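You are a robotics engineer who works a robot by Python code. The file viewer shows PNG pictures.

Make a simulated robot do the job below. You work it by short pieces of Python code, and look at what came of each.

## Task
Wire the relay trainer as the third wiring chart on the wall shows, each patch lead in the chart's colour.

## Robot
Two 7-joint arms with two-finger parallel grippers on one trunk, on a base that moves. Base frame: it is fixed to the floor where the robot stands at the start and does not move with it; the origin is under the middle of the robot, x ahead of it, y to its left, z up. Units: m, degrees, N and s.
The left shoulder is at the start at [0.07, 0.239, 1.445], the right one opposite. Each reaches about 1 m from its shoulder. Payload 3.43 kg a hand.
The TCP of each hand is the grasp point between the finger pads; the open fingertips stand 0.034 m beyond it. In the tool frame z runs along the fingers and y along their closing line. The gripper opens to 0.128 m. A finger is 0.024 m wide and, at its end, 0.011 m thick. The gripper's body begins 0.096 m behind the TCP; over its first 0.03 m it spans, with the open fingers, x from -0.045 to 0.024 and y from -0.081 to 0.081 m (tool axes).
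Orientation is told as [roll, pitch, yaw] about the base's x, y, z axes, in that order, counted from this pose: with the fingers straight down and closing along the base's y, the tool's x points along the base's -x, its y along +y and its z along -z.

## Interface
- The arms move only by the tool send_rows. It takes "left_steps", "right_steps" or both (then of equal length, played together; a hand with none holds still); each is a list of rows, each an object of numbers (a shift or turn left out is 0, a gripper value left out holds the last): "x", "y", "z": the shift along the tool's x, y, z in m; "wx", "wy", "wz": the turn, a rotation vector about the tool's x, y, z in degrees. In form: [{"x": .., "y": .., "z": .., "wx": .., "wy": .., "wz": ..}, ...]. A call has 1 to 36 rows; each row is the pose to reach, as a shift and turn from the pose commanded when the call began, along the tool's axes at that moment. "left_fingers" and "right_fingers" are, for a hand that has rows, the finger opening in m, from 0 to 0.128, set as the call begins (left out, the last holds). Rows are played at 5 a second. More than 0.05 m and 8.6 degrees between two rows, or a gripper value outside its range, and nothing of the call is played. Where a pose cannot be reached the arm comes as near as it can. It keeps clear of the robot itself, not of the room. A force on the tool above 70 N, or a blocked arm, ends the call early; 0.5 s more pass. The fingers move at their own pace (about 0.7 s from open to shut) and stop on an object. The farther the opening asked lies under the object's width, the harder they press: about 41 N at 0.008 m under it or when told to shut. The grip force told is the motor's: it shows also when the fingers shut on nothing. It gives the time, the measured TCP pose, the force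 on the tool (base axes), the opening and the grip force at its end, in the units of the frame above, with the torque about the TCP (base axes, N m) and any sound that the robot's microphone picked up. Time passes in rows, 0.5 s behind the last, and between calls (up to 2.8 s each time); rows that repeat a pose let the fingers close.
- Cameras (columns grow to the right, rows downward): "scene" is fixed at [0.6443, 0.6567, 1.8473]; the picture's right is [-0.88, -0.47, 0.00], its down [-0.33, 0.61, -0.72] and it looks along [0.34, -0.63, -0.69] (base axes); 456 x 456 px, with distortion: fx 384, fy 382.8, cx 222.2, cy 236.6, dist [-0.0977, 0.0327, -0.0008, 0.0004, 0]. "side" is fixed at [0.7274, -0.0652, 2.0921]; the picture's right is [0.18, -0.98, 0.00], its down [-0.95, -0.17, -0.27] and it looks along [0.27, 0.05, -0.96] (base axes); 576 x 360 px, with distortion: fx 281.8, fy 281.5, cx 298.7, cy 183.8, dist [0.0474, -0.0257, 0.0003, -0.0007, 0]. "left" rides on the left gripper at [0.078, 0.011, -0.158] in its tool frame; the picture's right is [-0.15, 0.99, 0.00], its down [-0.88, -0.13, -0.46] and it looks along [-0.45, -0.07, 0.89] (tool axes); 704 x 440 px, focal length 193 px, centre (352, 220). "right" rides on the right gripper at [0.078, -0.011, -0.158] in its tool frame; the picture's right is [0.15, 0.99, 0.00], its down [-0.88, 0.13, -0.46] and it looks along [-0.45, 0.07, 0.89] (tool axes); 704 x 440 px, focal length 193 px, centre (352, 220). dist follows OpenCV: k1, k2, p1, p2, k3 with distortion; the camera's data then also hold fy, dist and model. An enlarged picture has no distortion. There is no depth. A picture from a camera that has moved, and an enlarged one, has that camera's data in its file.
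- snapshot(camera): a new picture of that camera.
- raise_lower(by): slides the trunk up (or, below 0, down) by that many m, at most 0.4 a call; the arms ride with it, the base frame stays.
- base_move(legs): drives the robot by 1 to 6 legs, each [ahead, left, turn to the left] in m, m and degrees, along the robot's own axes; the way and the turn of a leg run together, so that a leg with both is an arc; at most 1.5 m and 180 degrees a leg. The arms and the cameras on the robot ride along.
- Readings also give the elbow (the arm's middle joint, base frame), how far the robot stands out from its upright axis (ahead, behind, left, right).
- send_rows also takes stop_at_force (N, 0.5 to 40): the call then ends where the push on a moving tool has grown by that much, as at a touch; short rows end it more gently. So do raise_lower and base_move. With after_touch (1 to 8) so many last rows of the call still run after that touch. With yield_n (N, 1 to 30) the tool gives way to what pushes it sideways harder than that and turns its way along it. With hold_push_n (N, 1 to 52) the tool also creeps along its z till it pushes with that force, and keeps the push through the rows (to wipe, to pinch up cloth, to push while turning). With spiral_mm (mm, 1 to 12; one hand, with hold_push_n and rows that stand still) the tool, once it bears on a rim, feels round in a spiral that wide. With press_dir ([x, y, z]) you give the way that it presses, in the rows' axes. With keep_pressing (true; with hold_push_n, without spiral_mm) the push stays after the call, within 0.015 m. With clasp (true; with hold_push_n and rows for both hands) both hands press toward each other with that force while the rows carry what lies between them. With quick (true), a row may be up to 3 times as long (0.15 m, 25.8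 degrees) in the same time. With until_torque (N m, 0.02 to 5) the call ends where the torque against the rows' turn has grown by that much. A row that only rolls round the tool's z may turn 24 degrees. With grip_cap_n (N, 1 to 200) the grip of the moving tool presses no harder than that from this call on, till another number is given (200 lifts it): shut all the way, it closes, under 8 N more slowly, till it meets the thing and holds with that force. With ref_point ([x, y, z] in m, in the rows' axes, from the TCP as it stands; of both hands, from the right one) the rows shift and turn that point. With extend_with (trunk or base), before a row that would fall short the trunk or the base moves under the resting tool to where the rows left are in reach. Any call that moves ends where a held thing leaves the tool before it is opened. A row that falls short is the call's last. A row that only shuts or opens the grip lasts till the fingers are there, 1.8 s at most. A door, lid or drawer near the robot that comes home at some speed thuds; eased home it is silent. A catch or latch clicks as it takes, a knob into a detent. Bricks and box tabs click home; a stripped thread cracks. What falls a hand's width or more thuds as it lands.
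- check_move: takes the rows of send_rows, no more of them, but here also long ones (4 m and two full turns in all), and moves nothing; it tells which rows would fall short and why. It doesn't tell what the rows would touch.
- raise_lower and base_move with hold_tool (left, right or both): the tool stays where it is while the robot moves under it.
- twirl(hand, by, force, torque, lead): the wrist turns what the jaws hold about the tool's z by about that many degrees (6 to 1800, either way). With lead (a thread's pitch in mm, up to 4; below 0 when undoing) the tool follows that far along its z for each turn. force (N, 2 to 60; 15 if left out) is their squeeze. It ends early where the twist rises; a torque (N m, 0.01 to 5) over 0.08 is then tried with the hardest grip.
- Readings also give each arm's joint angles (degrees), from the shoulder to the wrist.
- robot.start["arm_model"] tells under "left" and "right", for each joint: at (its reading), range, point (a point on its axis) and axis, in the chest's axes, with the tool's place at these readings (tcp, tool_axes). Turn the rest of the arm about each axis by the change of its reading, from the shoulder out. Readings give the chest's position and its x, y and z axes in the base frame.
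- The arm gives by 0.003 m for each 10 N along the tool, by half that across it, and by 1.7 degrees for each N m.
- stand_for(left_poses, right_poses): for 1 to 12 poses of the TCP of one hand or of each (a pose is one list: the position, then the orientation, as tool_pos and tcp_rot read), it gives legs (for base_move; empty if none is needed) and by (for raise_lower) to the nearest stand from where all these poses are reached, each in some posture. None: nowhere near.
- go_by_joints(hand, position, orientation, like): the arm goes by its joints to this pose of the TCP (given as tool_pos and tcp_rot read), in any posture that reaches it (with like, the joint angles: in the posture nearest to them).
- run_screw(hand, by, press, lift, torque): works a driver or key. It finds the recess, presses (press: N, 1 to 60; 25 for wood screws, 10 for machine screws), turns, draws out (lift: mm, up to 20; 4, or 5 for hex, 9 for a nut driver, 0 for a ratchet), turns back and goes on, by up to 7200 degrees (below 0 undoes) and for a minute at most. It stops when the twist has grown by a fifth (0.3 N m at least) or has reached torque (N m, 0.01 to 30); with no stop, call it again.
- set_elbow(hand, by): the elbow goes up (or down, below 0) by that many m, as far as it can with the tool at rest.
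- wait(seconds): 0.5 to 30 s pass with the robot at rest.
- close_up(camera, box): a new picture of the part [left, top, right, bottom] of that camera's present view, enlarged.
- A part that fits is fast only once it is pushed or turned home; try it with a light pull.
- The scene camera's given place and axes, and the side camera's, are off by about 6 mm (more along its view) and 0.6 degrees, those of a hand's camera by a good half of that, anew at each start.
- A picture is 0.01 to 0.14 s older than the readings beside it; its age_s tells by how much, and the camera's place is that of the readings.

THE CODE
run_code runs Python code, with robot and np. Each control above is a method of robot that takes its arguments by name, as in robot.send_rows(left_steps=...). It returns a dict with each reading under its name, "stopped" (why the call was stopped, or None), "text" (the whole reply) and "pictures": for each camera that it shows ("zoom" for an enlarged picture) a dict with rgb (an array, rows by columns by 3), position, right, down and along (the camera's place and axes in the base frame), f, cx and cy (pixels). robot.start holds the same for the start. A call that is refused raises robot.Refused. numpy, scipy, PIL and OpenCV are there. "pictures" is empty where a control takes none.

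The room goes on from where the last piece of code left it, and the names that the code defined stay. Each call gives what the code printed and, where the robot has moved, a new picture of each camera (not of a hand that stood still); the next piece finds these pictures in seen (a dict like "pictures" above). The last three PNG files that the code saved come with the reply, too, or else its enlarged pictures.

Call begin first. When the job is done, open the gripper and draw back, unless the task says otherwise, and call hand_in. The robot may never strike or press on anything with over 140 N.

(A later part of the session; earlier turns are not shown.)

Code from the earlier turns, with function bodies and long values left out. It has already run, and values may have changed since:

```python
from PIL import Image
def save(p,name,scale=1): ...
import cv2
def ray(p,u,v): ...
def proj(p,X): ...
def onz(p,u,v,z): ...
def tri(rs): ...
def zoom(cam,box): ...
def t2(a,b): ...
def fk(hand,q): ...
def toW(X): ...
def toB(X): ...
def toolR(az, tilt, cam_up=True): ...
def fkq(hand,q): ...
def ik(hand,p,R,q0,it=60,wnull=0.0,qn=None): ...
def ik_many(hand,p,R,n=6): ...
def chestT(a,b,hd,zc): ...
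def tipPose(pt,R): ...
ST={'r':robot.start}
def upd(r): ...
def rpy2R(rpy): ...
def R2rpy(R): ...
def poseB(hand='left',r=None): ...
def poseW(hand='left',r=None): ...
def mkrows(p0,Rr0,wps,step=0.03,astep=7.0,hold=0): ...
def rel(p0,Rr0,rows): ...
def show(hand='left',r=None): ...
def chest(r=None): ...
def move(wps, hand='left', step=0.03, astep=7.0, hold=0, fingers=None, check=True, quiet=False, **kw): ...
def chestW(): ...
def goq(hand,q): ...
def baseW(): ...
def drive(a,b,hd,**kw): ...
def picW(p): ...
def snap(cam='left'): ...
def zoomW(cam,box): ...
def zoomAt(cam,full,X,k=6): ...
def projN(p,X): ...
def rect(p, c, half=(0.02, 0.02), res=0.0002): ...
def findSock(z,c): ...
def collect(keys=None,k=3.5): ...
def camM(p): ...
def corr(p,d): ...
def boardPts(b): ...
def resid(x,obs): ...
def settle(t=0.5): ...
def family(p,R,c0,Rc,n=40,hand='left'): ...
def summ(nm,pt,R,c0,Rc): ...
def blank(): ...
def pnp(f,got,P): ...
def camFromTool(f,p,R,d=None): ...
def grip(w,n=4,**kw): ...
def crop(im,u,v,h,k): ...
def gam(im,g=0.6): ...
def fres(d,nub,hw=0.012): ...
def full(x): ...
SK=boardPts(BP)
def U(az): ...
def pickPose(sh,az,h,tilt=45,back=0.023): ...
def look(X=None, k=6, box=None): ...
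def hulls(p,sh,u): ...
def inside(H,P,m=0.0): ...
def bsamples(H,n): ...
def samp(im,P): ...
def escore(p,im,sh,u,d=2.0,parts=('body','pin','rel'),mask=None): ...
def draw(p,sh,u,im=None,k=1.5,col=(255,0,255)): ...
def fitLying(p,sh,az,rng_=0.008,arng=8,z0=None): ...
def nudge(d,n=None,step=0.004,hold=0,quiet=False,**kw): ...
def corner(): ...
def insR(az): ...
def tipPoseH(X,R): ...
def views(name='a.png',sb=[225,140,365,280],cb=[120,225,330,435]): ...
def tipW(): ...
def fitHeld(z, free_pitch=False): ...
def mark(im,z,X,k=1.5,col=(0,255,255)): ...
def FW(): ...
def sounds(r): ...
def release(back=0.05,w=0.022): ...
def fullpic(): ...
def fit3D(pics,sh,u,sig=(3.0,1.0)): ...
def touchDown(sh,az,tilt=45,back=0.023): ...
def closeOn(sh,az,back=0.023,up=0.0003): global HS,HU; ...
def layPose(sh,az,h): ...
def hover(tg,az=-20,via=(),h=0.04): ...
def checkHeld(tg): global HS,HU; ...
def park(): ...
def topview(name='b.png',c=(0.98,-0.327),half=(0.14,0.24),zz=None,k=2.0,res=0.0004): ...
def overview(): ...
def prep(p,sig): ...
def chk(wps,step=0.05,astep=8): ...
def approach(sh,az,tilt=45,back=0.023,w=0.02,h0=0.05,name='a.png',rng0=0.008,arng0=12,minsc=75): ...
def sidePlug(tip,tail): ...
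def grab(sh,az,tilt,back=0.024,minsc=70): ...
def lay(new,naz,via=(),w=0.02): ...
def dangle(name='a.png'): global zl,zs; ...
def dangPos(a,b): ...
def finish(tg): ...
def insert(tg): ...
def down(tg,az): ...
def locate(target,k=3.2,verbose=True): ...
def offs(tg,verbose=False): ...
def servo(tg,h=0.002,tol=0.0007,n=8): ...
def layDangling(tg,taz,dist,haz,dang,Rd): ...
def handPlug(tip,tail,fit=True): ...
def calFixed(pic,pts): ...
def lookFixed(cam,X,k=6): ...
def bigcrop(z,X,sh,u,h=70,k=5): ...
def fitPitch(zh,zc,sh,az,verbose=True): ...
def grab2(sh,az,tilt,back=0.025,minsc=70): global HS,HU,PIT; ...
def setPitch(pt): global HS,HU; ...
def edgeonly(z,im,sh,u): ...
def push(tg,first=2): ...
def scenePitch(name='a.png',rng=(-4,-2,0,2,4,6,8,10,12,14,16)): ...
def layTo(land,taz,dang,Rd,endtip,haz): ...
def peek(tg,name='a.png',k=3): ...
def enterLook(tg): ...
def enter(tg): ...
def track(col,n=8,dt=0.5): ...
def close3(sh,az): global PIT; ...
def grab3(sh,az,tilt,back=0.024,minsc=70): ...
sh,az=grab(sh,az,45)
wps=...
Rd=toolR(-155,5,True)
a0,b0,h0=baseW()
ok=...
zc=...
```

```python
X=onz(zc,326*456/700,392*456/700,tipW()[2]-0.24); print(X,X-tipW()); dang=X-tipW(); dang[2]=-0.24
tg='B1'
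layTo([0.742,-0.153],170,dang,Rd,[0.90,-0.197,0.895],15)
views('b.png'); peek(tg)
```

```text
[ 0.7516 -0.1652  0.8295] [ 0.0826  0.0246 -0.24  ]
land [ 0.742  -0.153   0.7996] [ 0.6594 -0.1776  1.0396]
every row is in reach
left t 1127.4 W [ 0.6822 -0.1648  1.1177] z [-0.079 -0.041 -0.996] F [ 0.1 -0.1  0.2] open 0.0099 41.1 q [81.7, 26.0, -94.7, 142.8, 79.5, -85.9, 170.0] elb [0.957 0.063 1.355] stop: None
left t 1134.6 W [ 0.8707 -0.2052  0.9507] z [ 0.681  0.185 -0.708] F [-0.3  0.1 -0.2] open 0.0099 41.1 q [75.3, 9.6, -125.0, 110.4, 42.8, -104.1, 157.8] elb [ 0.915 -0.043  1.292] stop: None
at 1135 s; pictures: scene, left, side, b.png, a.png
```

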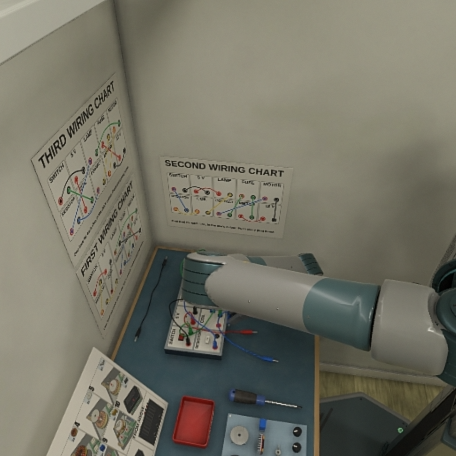

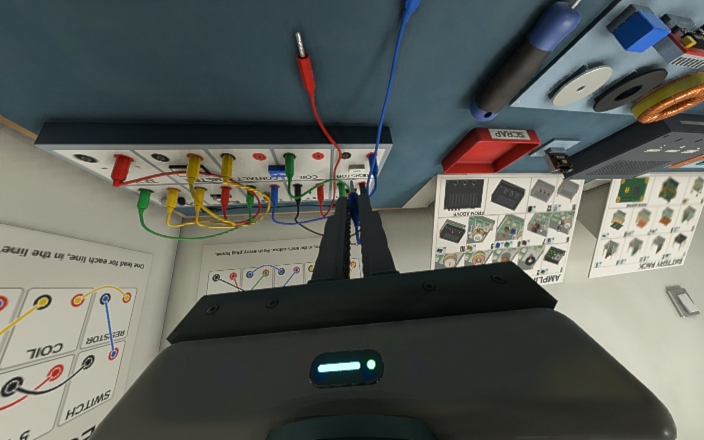

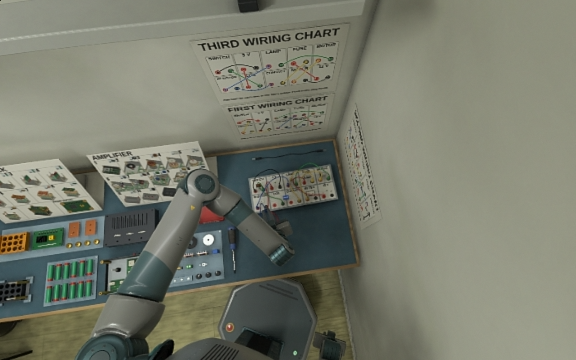

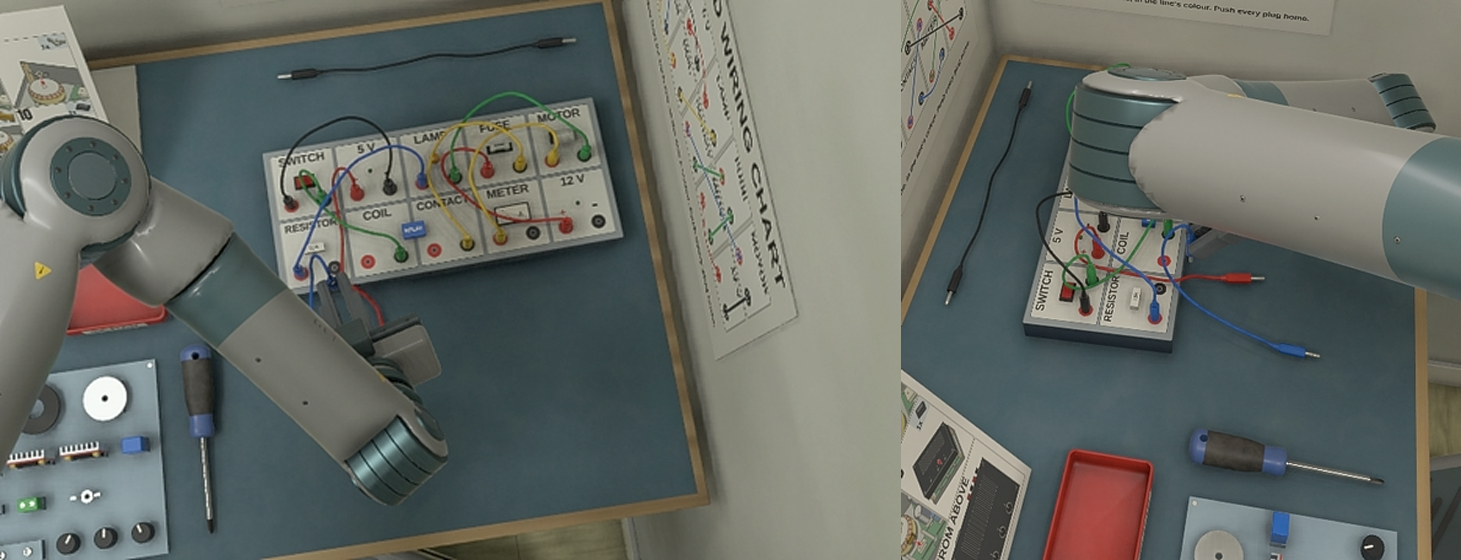

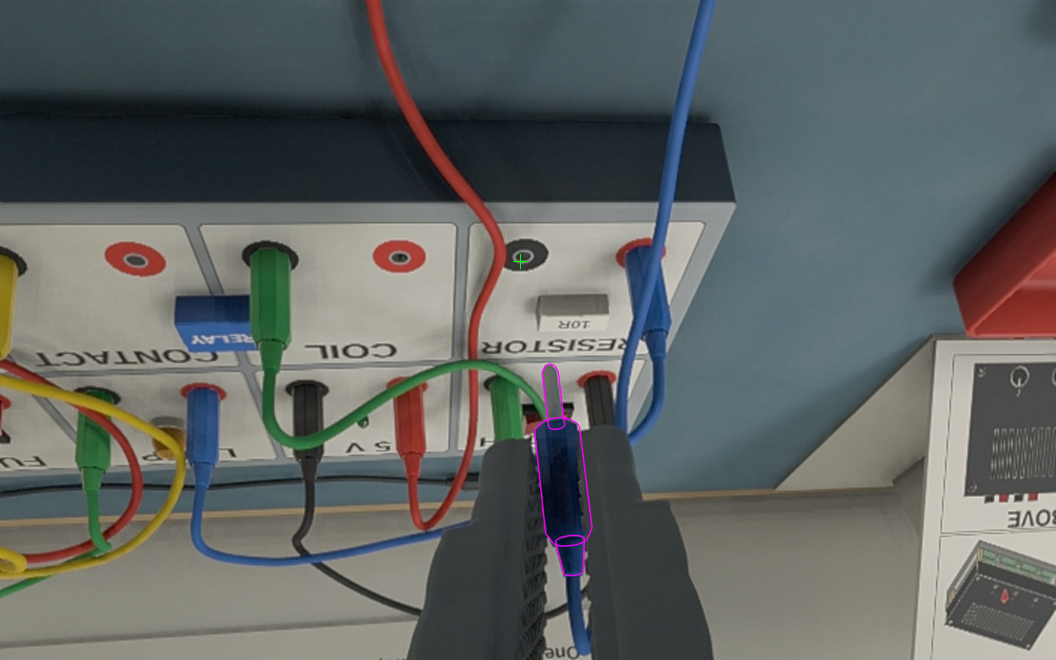

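```python
ZT=SK[tg][2]
r=move([tipPoseH([0.912,-0.198,ZT+0.03],insR(7)),tipPoseH([0.922,-0.195,ZT+0.012],insR(7)),tipPoseH(SK[tg]+[0,0,0.008],insR(7))],step=0.005,astep=3,stop_at_force=4); settle()
checkHeld(tg); peek(tg,'b.png',4)
```

```text
left t 1138.6 W [ 0.9093 -0.198   0.9014] z [ 0.704  0.085 -0.705] F [0.7 0.3 0.5] open 0.0099 41.0 q [68.4, 16.4, -122.8, 106.0, 27.4, -98.3, 144.7] elb [0.919 0.01  1.24 ] stop: None
held fit [-0.13 -0.18 -0.43] 25.8 opening 0.0099
rings ['B2', 'B4', 'B7', 'B9'] rms px 0.02 tip err mm [ 0.11 -0.13  0.58]
tip - socket [ 3.09 -0.2  10.25]
at 1139 s; pictures: scene, left, side, a.png, b.png
```

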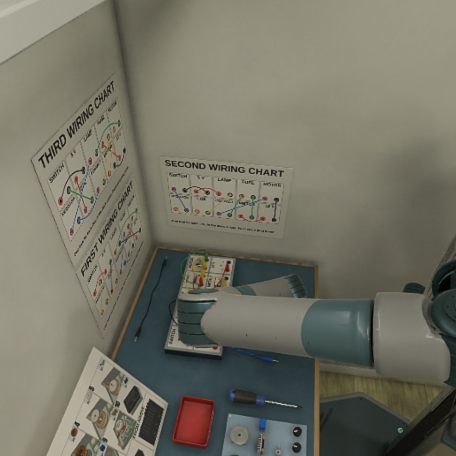

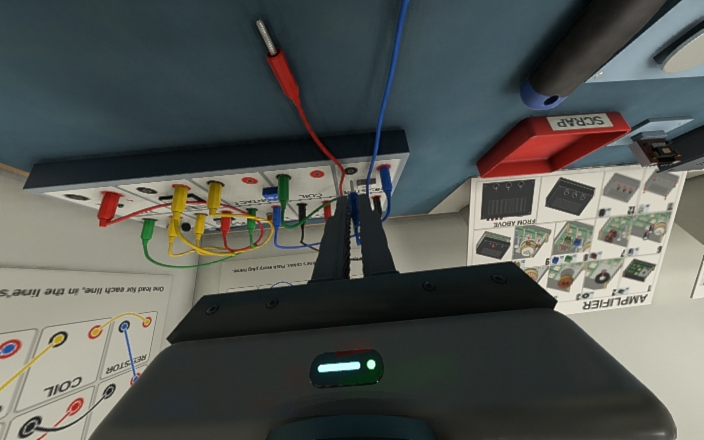

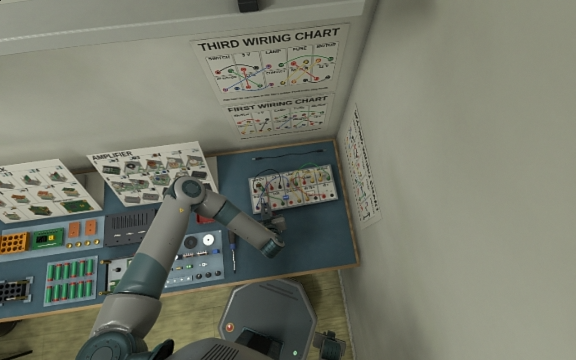

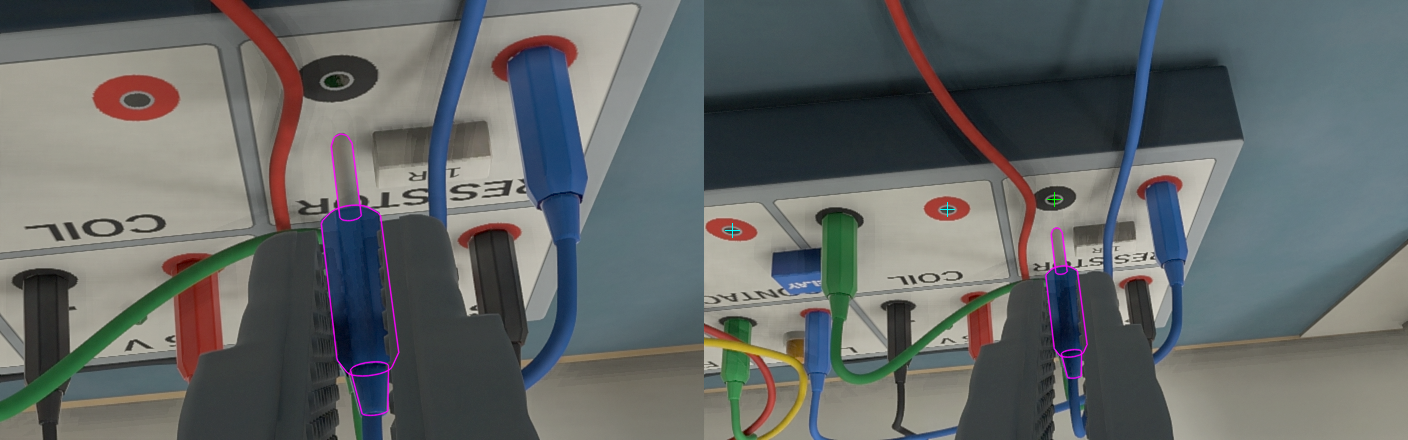

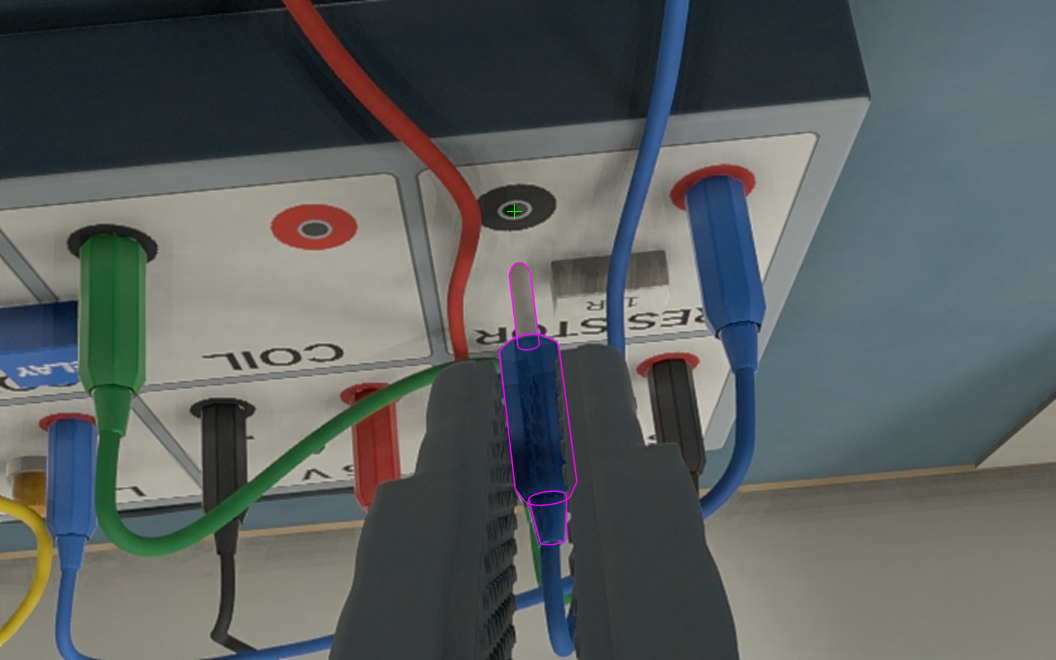

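```python
e=servo(tg,h=0.003)
nudge([0,-0.013,0],step=0.003,hold=1,quiet=True,stop_at_force=4); nudge([0,0.013,0],step=0.003,hold=2,quiet=True)
e=enterLook(tg)
```

```text
servo [(3.1, -0.2, 10.2), (2.0, -0.5, 3.3), (0.5, 0.3, 2.6)]
  servo [(0.9, 0.3, 3.3)]
entered [ 1.13  0.06 -4.21] [-1.1  1.7  1.1] 
[ 0.9396  0.0506 -9.4932] [0.9379 2.1096 3.3   ]
at 1148 s; pictures: scene, left, side, a.png
```

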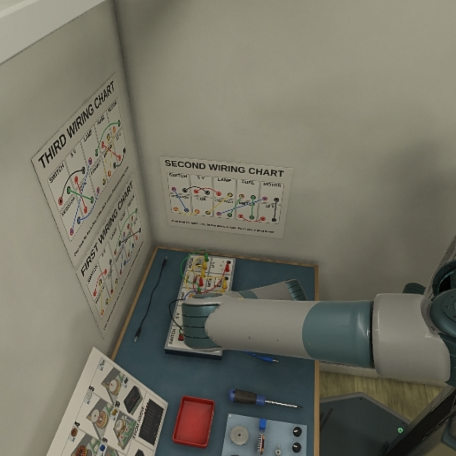

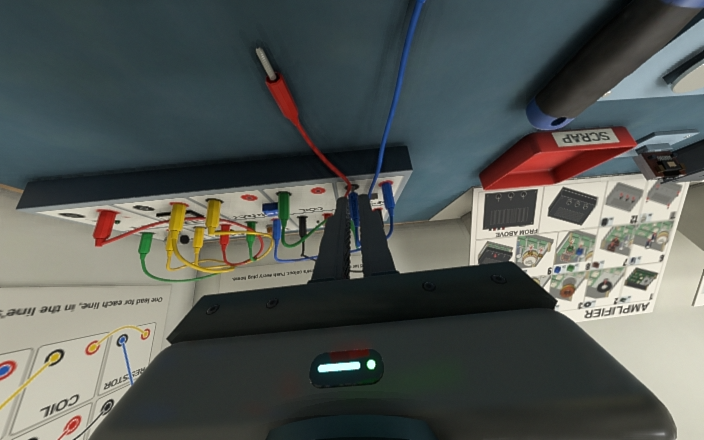

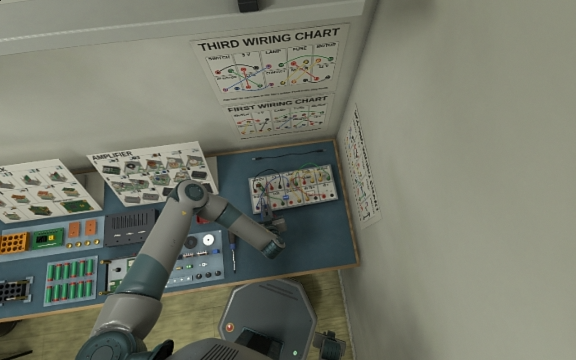

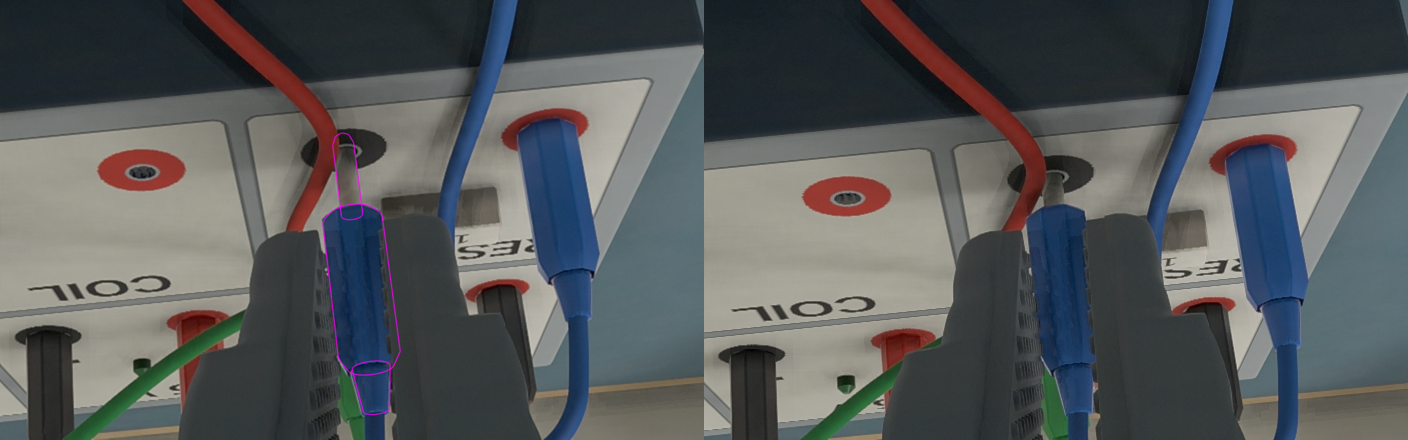

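```python
r=nudge([0,0,0.0125],step=0.001,hold=2); e,q,dt=offs(tg); print(e*1000)
nudge([0,0,0.0015-e[2]],step=0.001,hold=2,quiet=True); e,q,dt=offs(tg); print(e*1000)
r=nudge([0,-0.038,0],step=0.003,hold=1,stop_at_force=4); settle()
a_=gam(look(SK[tg]+[0,-0.02,0.01],5)['rgb'],0.7)
r=nudge([0,0.038,0.002],step=0.003,hold=1,stop_at_force=4); settle()
b_=gam(look(SK[tg]+[0,-0.02,0.01],5)['rgb'],0.7)
Image.fromarray(np.hstack([a_,b_])).save('a.png')
```

```text
left t 1151.2 W [ 0.9048 -0.1985  0.8933] z [ 0.705  0.084 -0.705] F [ 0.  -0.2  0. ] open 0.0099 41.2 q [66.9, 16.3, -122.5, 104.9, 26.1, -98.1, 144.4] elb [0.913 0.013 1.232] stop: None
[0.4219 0.065  0.7383]
[0.9062 0.3313 0.9948]
left t 1154.0 W [ 0.9054 -0.2155  0.8935] z [ 0.706  0.085 -0.703] F [-0.7  0.4  2.1] open 0.0099 41.3 q [67.1, 14.4, -121.8, 102.7, 27.4, -97.8, 143.6] elb [ 0.91  -0.001  1.235] stop: stopped in row 8 (left hand): the force on the tool changed by as much as was asked; the commanded pose now lies on the row's line, as far along as the tool got
left t 1157.6 W [ 0.9073 -0.1778  0.8959] z [ 0.705  0.082 -0.705] F [-0.2 -0.7  0.5] open 0.0099 40.7 q [67.2, 18.6, -123.5, 107.7, 25.0, -98.4, 145.2] elb [0.918 0.029 1.24 ] stop: None
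at 1158 s; pictures: scene, left, side, a.png
```

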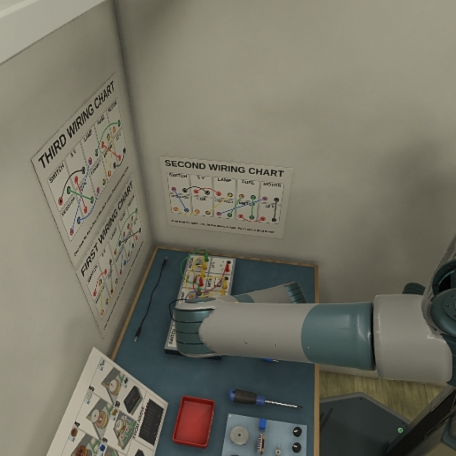

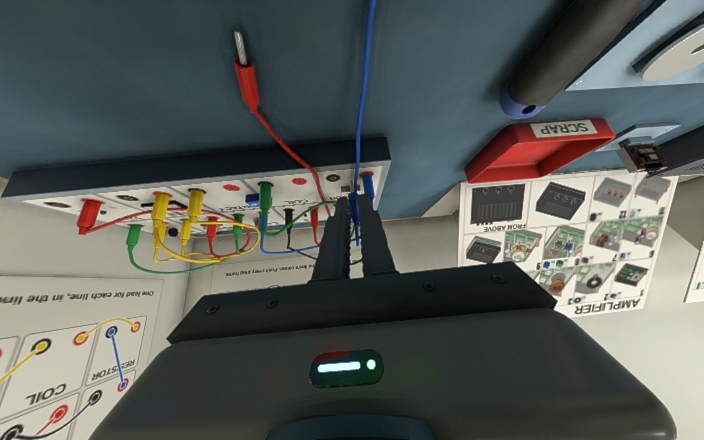

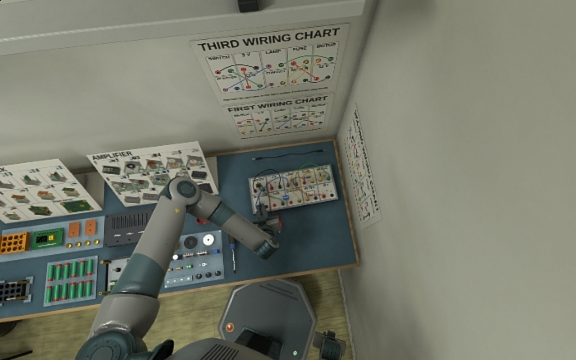

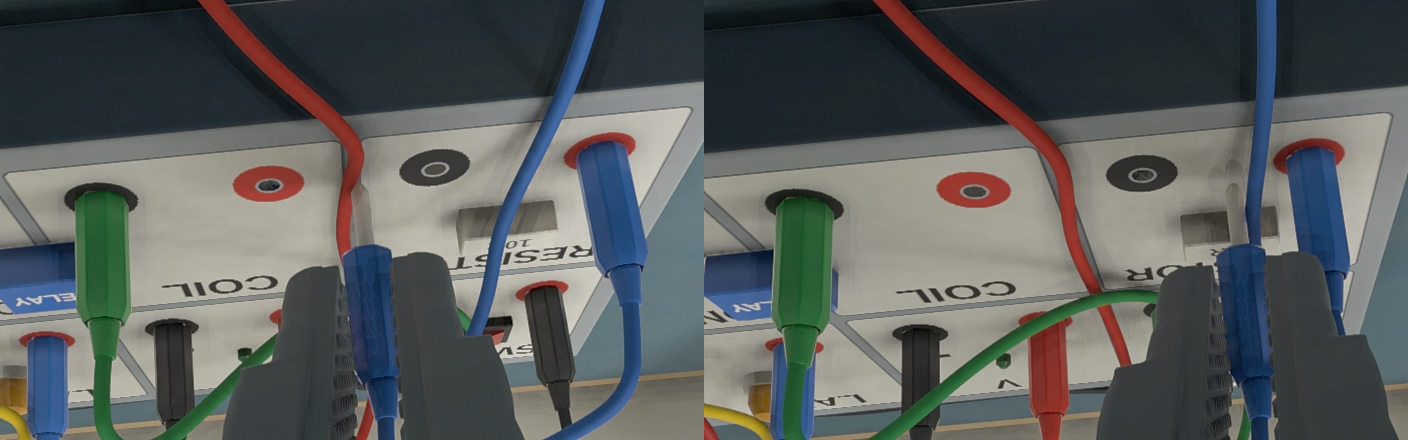

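```python
r=move([tipPoseH(SK[tg]+[0,0,0.007],insR(7))],step=0.003,stop_at_force=4); settle()
checkHeld(tg); Image.open('a.png').save('b.png')
e=enterLook(tg)
```

```text
left t 1160.0 W [ 0.9051 -0.1979  0.8996] z [ 0.702  0.095 -0.706] F [-0.4  0.4  0. ] open 0.0099 41.0 q [67.0, 16.2, -121.5, 105.1, 27.1, -99.1, 143.7] elb [0.912 0.016 1.241] stop: None
held fit [0.09 0.08 0.03] 24.9 opening 0.0099
rings ['B1', 'B2', 'B4'] rms px 0.02 tip err mm [ 0.41 -1.13 -0.6 ]
tip - socket [-0.61 -0.29  7.23]
  servo [(-0.6, -0.3, 7.2), (0.0, 0.8, 1.8), (0.3, 0.9, 2.0), (0.9, -0.2, 3.0)]
entered [ 0.88  0.06 -5.82] [-0.2  2.6  3.6] 
[  1.0308   0.1059 -11.3653] [0.6806 1.6694 4.3   ]
at 1167 s; pictures: scene, left, side, b.png, a.png
```

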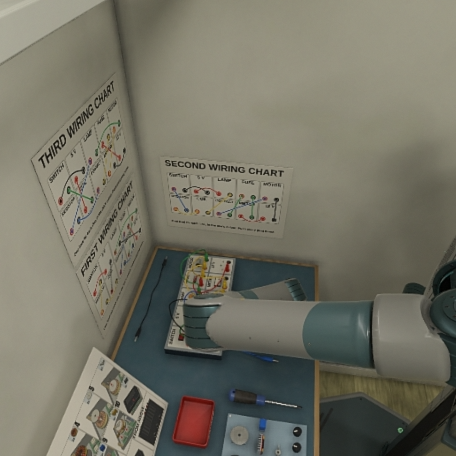

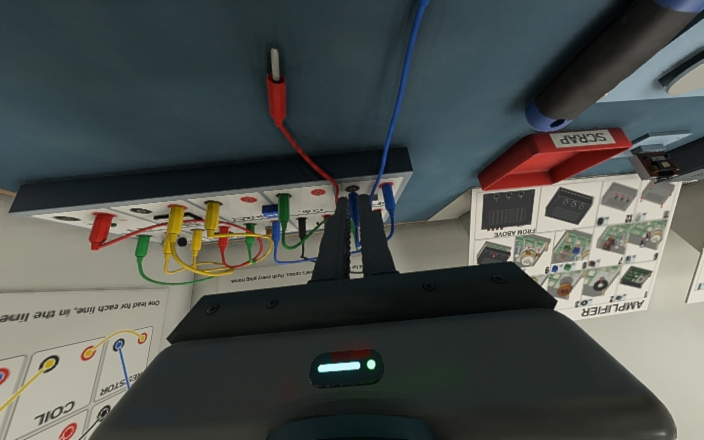

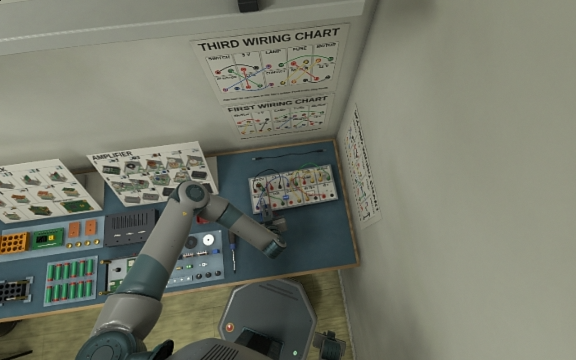

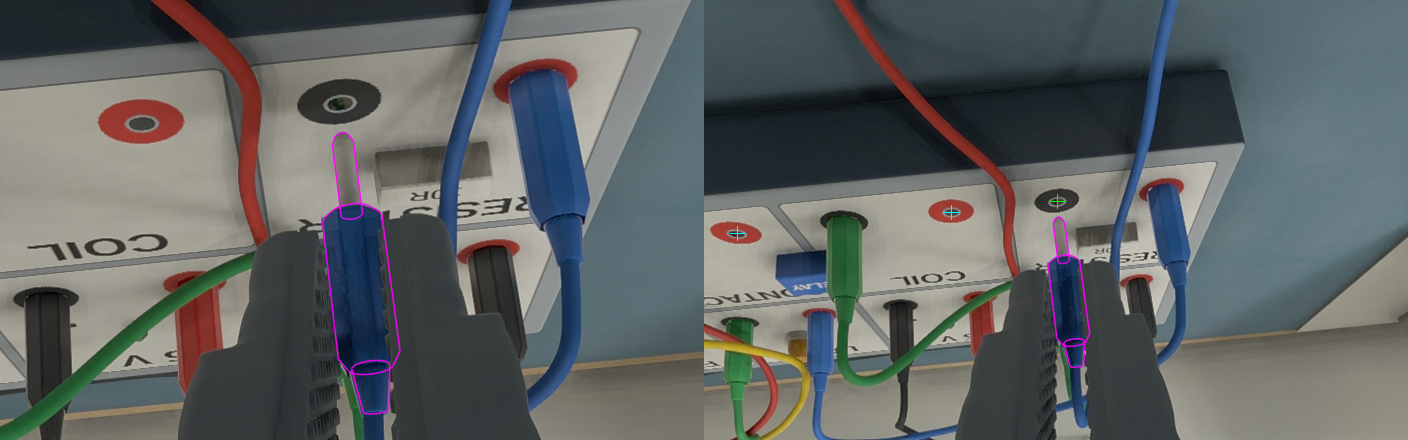

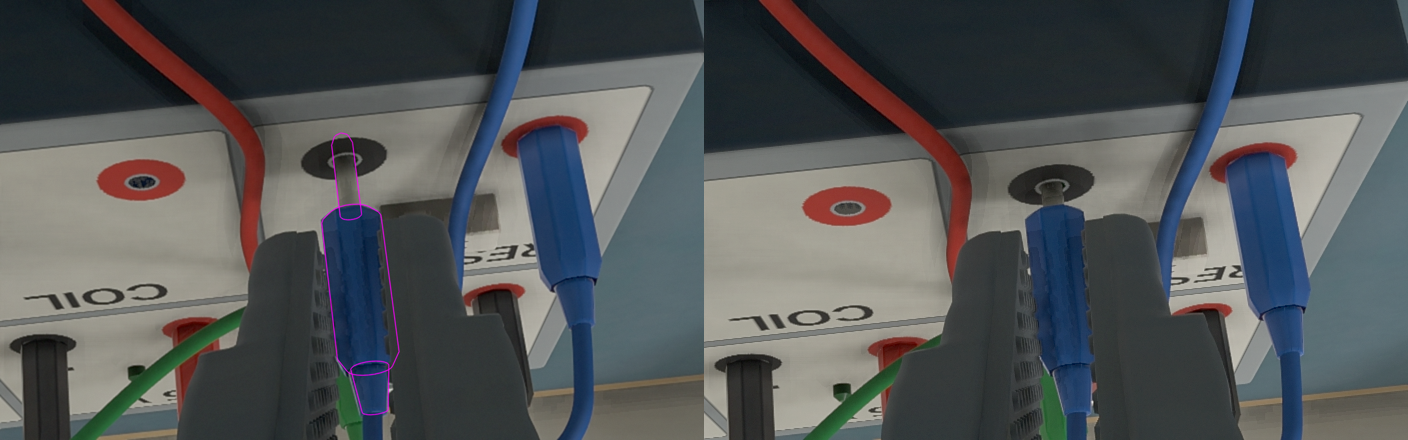

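```python
ok=push(tg,first=1); print(ok)
if ok:
    finish(tg)
    p,R=poseW(); move([(p+[-0.015,-0.005,0.04],R),([0.84,-0.22,0.97],toolR(5,20,False)),([0.86,-0.21,0.99],toolR(0,0,False))],step=0.015,hold=1); settle()
    views('b.png'); z=look([0.85,-0.21,0.82],2.0); Image.fromarray(gam(z['rgb'],0.8)[::-1,::-1]).resize((1056,660)).save('c.png')
```

```text
push [(-11.9, 5.9, 2.3), (-13.3, 11.7, 3.9), (-13.8, 12.6, 4.4), (-17.6, 9.7, 3.4, 'heard: snap'), (-17.7, 14.9, 4.7)]
True
left t 1176.2 W [ 0.8717 -0.2037  0.91  ] z [ 0.701  0.092 -0.707] F [ 0.7  0.4 -0.2] open 0.0214 0.0 q [66.1, 14.4, -120.6, 109.0, 27.7, -104.5, 145.8] elb [0.906 0.002 1.229] stop: None
left t 1178.6 W [ 0.8601 -0.2105  0.9918] z [-0.002 -0.002 -1.   ] F [ 0.6  0.2 -0.4] open 0.0214 0.0 q [73.3, 31.2, -98.8, 111.5, 69.8, -79.3, 111.1] elb [0.948 0.113 1.3  ] stop: None
at 1179 s; pictures: scene, left, side, a.png, b.png, c.png
```

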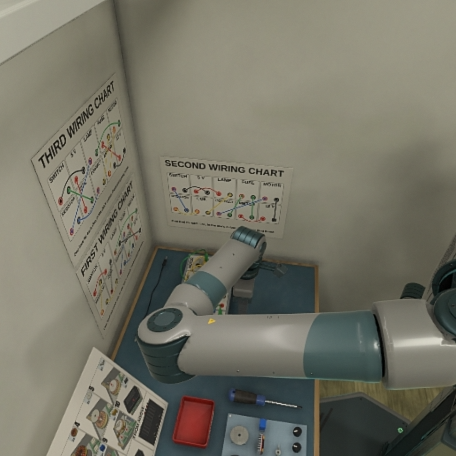

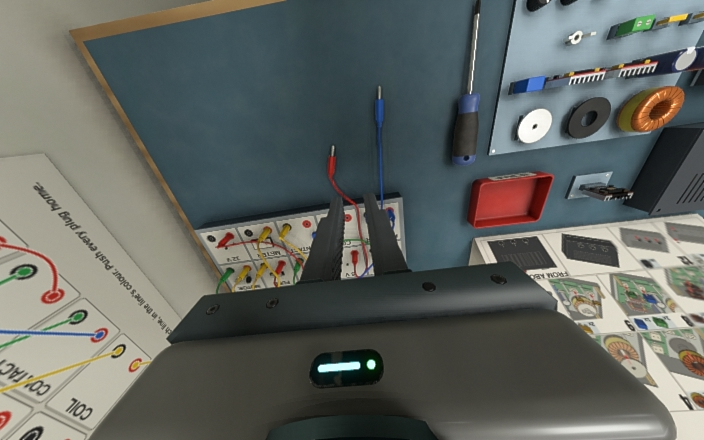

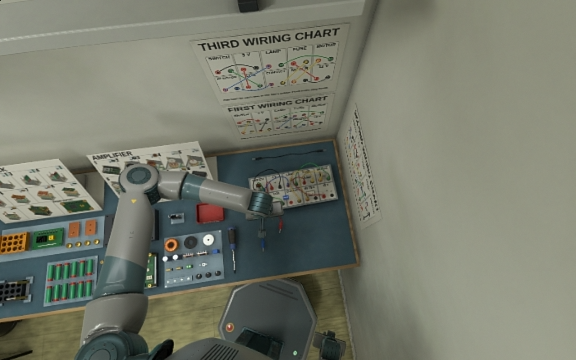

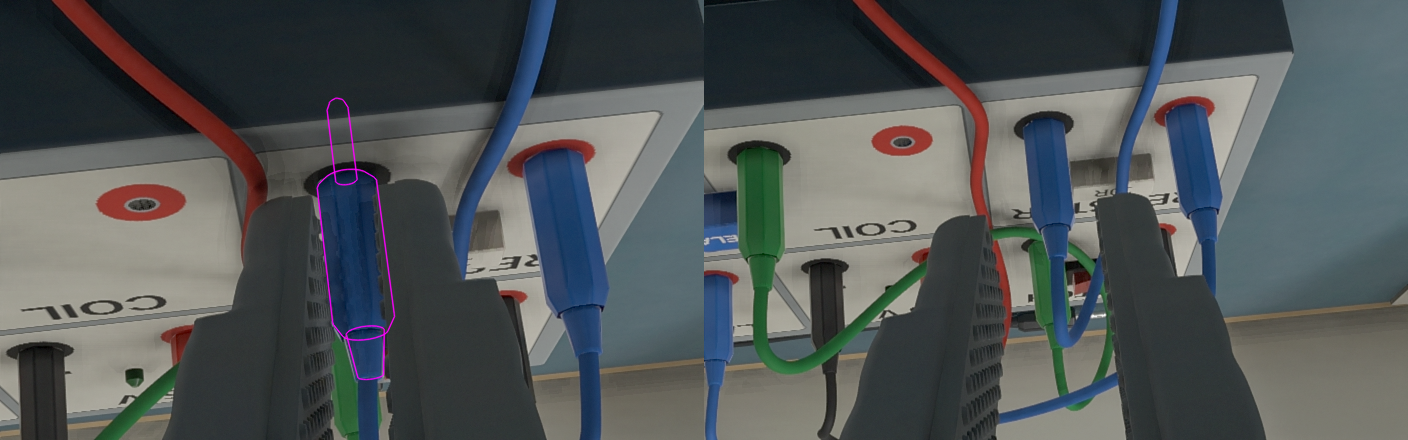

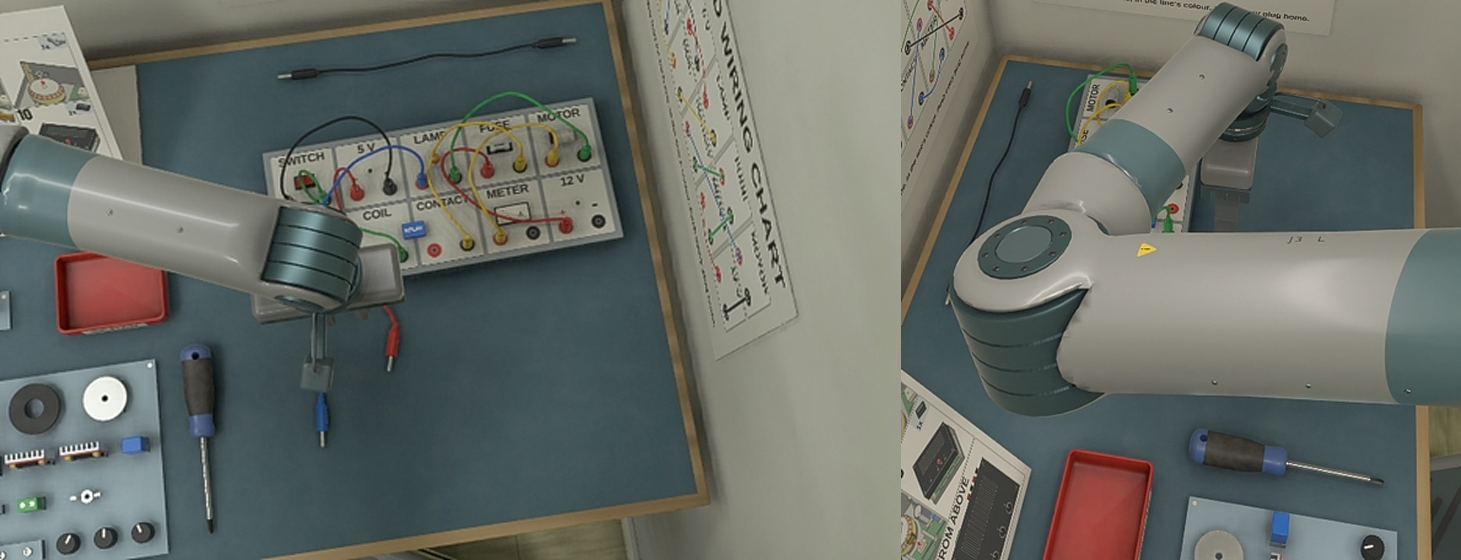

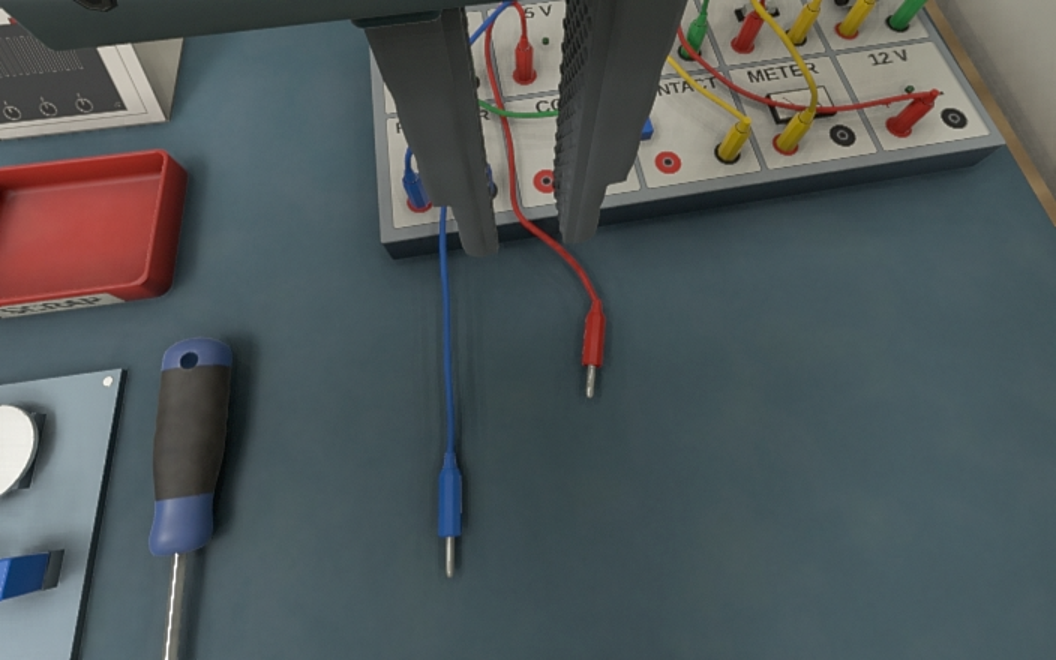

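```python
PB=handPlug((380,86),(379,122)); PR=handPlug((333,145),(331,178)); sh,az=PR
wps=[pickPose(sh,az,0.11,35,0.024)]
assert chk(wps+[pickPose(sh,az,0,35,0.024)])
move(wps,hold=1,step=0.015,fingers=0.02)
sh,az,sc=approach(sh,az,35,0.024)
```

```text
plug [ 0.7574 -0.157   0.8049] 175.1 136
plug [ 0.8286 -0.2435  0.8049] 164.6 134
every row is in reach
left t 1181.0 W [ 0.8609 -0.2528  0.9461] z [-0.555  0.151 -0.818] F [ 0.3 -0.7  0.7] open 0.0195 0.0 q [66.8, 18.8, -93.5, 70.9, 104.3, -88.0, 62.2] elb [0.925 0.025 1.248] stop: None
left t 1184.0 W [ 0.8611 -0.25    0.8815] z [-0.547  0.156 -0.822] F [ 0.  -0.2 -0.3] open 0.0195 0.0 q [62.3, 15.5, -95.2, 61.9, 101.7, -84.9, 56.2] elb [0.903 0.008 1.218] stop: None
fit [ 0.8284 -0.2416  0.8049] 163.6 133
left t 1186.5 W [ 0.8622 -0.2519  0.8454] z [-0.549  0.162 -0.82 ] F [0.1 0.7 0.1] open 0.0195 0.0 q [59.6, 12.4, -95.1, 54.2, 100.6, -84.5, 51.1] elb [ 0.886 -0.012  1.199] stop: None
fit [ 0.829  -0.2425  0.8049] 163.5 132
at 1187 s; pictures: scene, left, side, a.png
```

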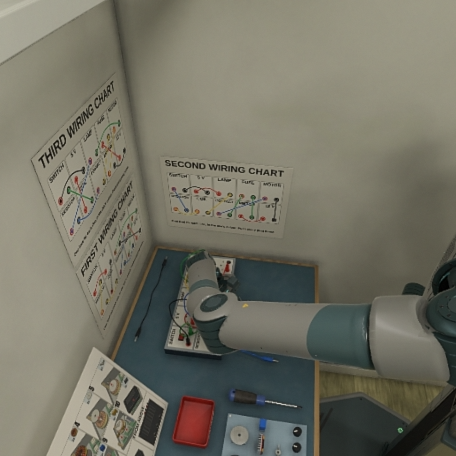

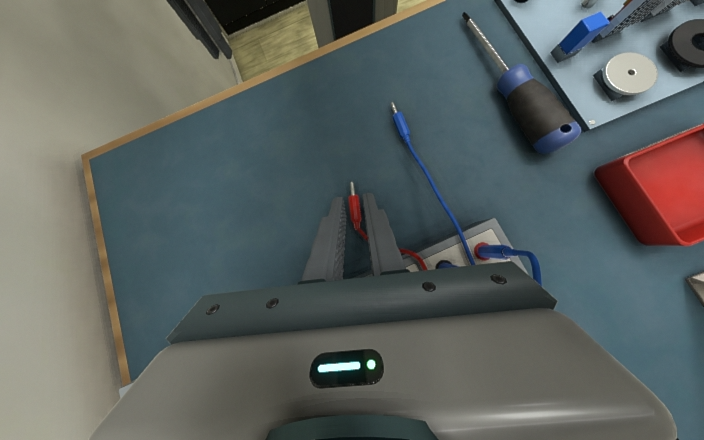

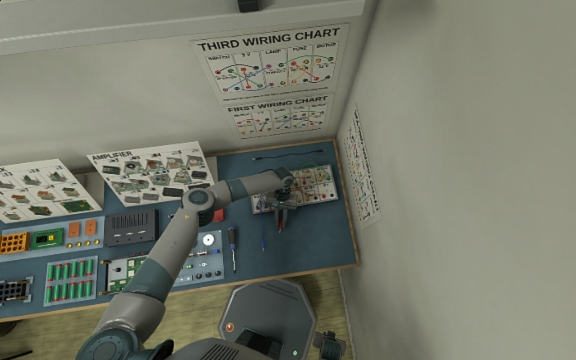

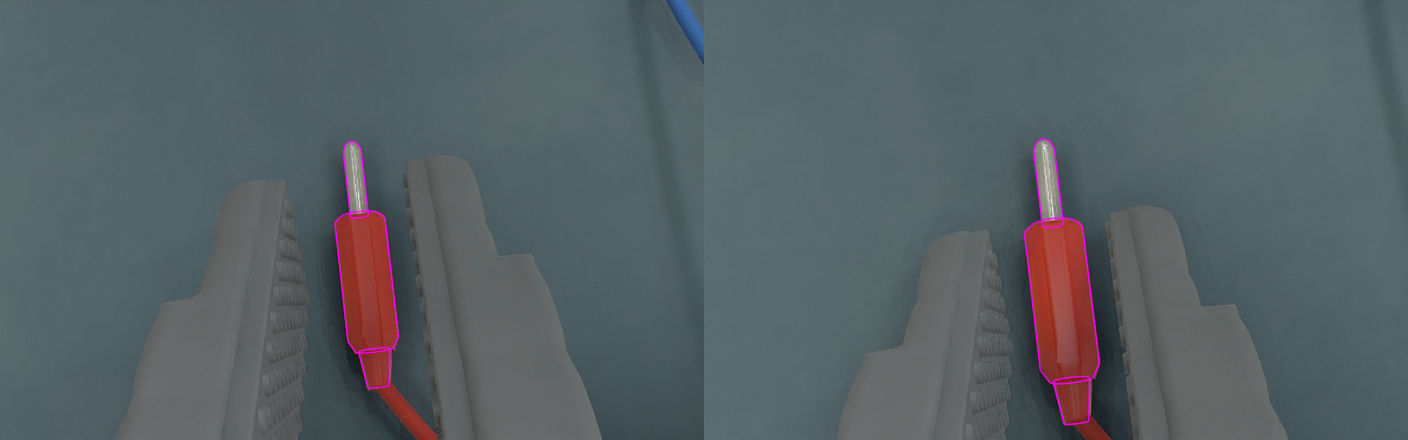

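```python
sh,az=grab3(sh,az,35,0.024)
nudge([0.004,0,0.05],step=0.01)
tg='B2'
wps=[tipPoseH([0.83,-0.24,0.868],toolR(175,10,True)),tipPoseH([0.855,-0.238,0.885],toolR(-2,15,False)),tipPoseH([0.895,-0.238,0.885],toolR(-3,42,False)),tipPoseH(SK[tg]+[0.01,-0.004,0.035],insR(-3))]
if chk(wps+[tipPoseH(SK[tg]+[0,0,-0.018],insR(-3))]):
    hover(tg,-3,via=wps,h=0.025)
    X=SK[tg]+[0.02,0.015,0.02]; zs=lookFixed('side',X,6); Image.fromarray(cv2.resize(gam(zs['rgb'][:,108:468],0.8),(600,600),interpolation=cv2.INTER_CUBIC)).save('b.png')
```

```text
touch True corner h mm 0.1 behind 24.7 side -0.6 az 164.0 sc 132
closed 0.0095 40.9 HS [0.0108 0.     0.0435] HU [0.8191 0.     0.5736] sc 131.9766387939453
left t 1194.3 W [ 0.8658 -0.2526  0.8834] z [-0.55   0.161 -0.819] F [-1.3 -0.6  0.8] open 0.0095 41.1 q [61.7, 15.1, -93.2, 60.6, 100.4, -86.7, 54.5] elb [0.897 0.005 1.214] stop: None
every row is in reach
left t 1198.8 W [ 0.9045 -0.2305  0.9097] z [ 0.82  -0.039 -0.571] F [-0.3 -0.1 -0.2] open 0.0095 40.7 q [64.5, 13.3, -123.9, 104.2, 13.7, -103.7, 138.4] elb [ 0.896 -0.004  1.22 ] stop: None
left t 1200.0 W [ 0.9048 -0.2309  0.8965] z [ 0.818 -0.049 -0.574] F [ 0.6 -0.3  0.2] open 0.0095 41.2 q [63.4, 13.5, -124.2, 102.3, 12.3, -101.5, 138.6] elb [ 0.896 -0.001  1.216] stop: None
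held fit [ 0.03 -0.11 -0.18] 35.2 opening 0.0095
rings ['B2', 'B4', 'B7', 'B9'] rms px 0.05 tip err mm [ 0.4   0.18 -0.51]
tip - socket [-0.59 -0.   10.48]
at 1200 s; pictures: scene, left, side, a.png, b.png
```

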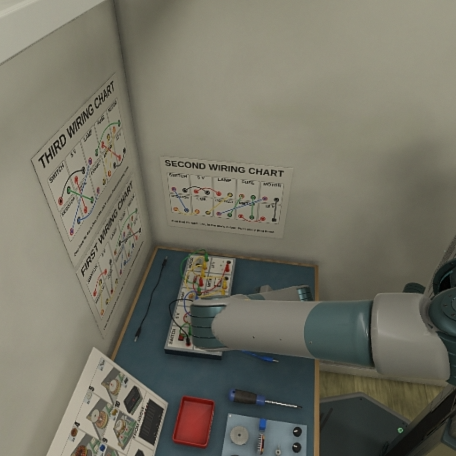

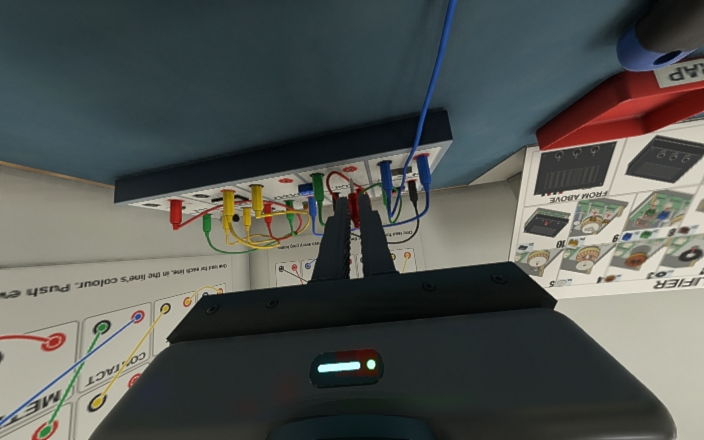

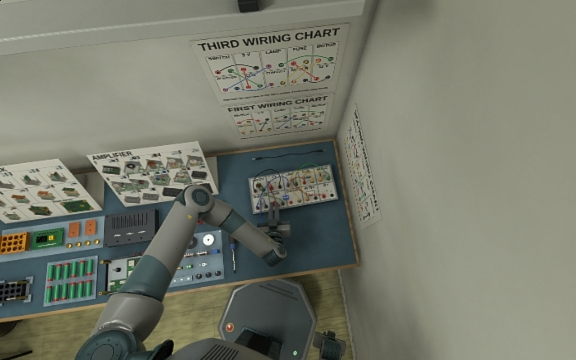

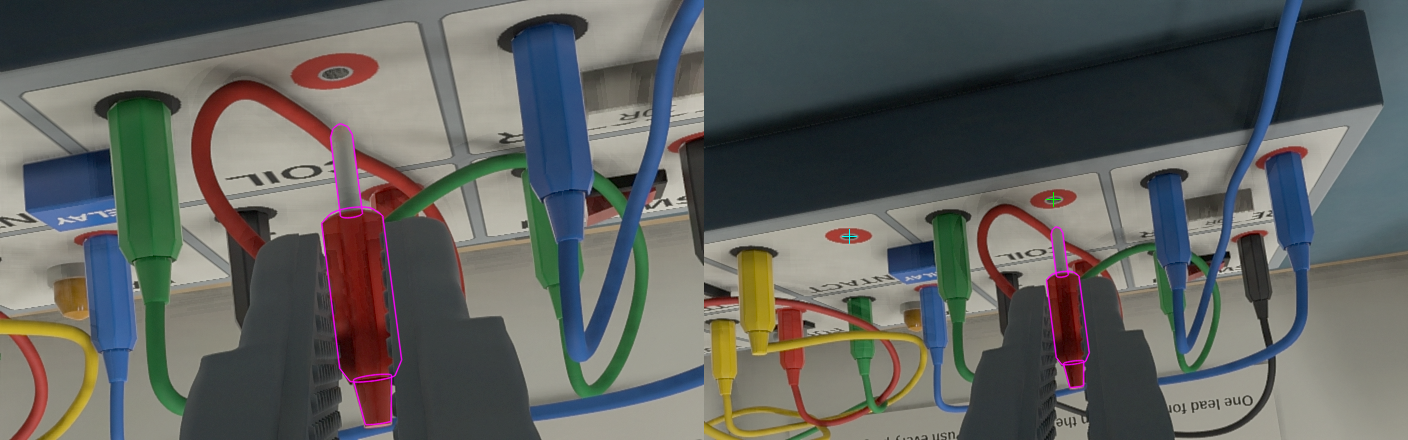

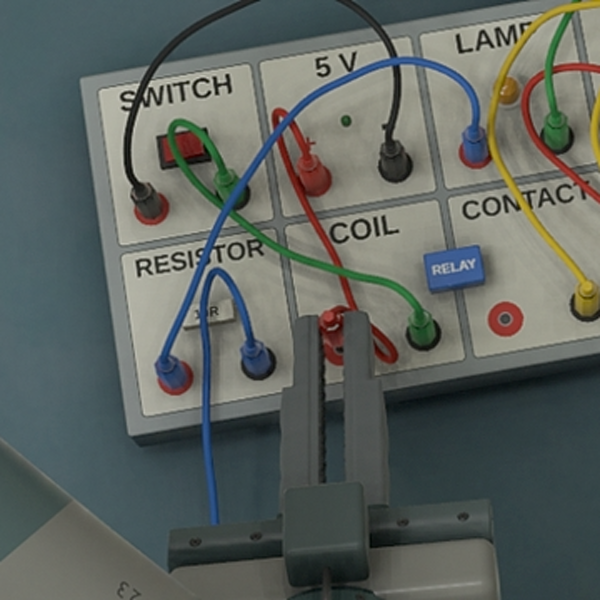

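```python
e=enterLook(tg)
```

```text
servo [(-0.6, 0.0, 10.5), (-0.2, -0.4, 4.4), (0.9, -0.5, 2.2)]
entered [-0.2   0.14 -5.18] [-2.2  1.9  2.7] 
[  0.0364   0.0011 -10.726 ] [-2.1685  1.3812  3.8   ]
at 1206 s; pictures: scene, left, side, a.png
```

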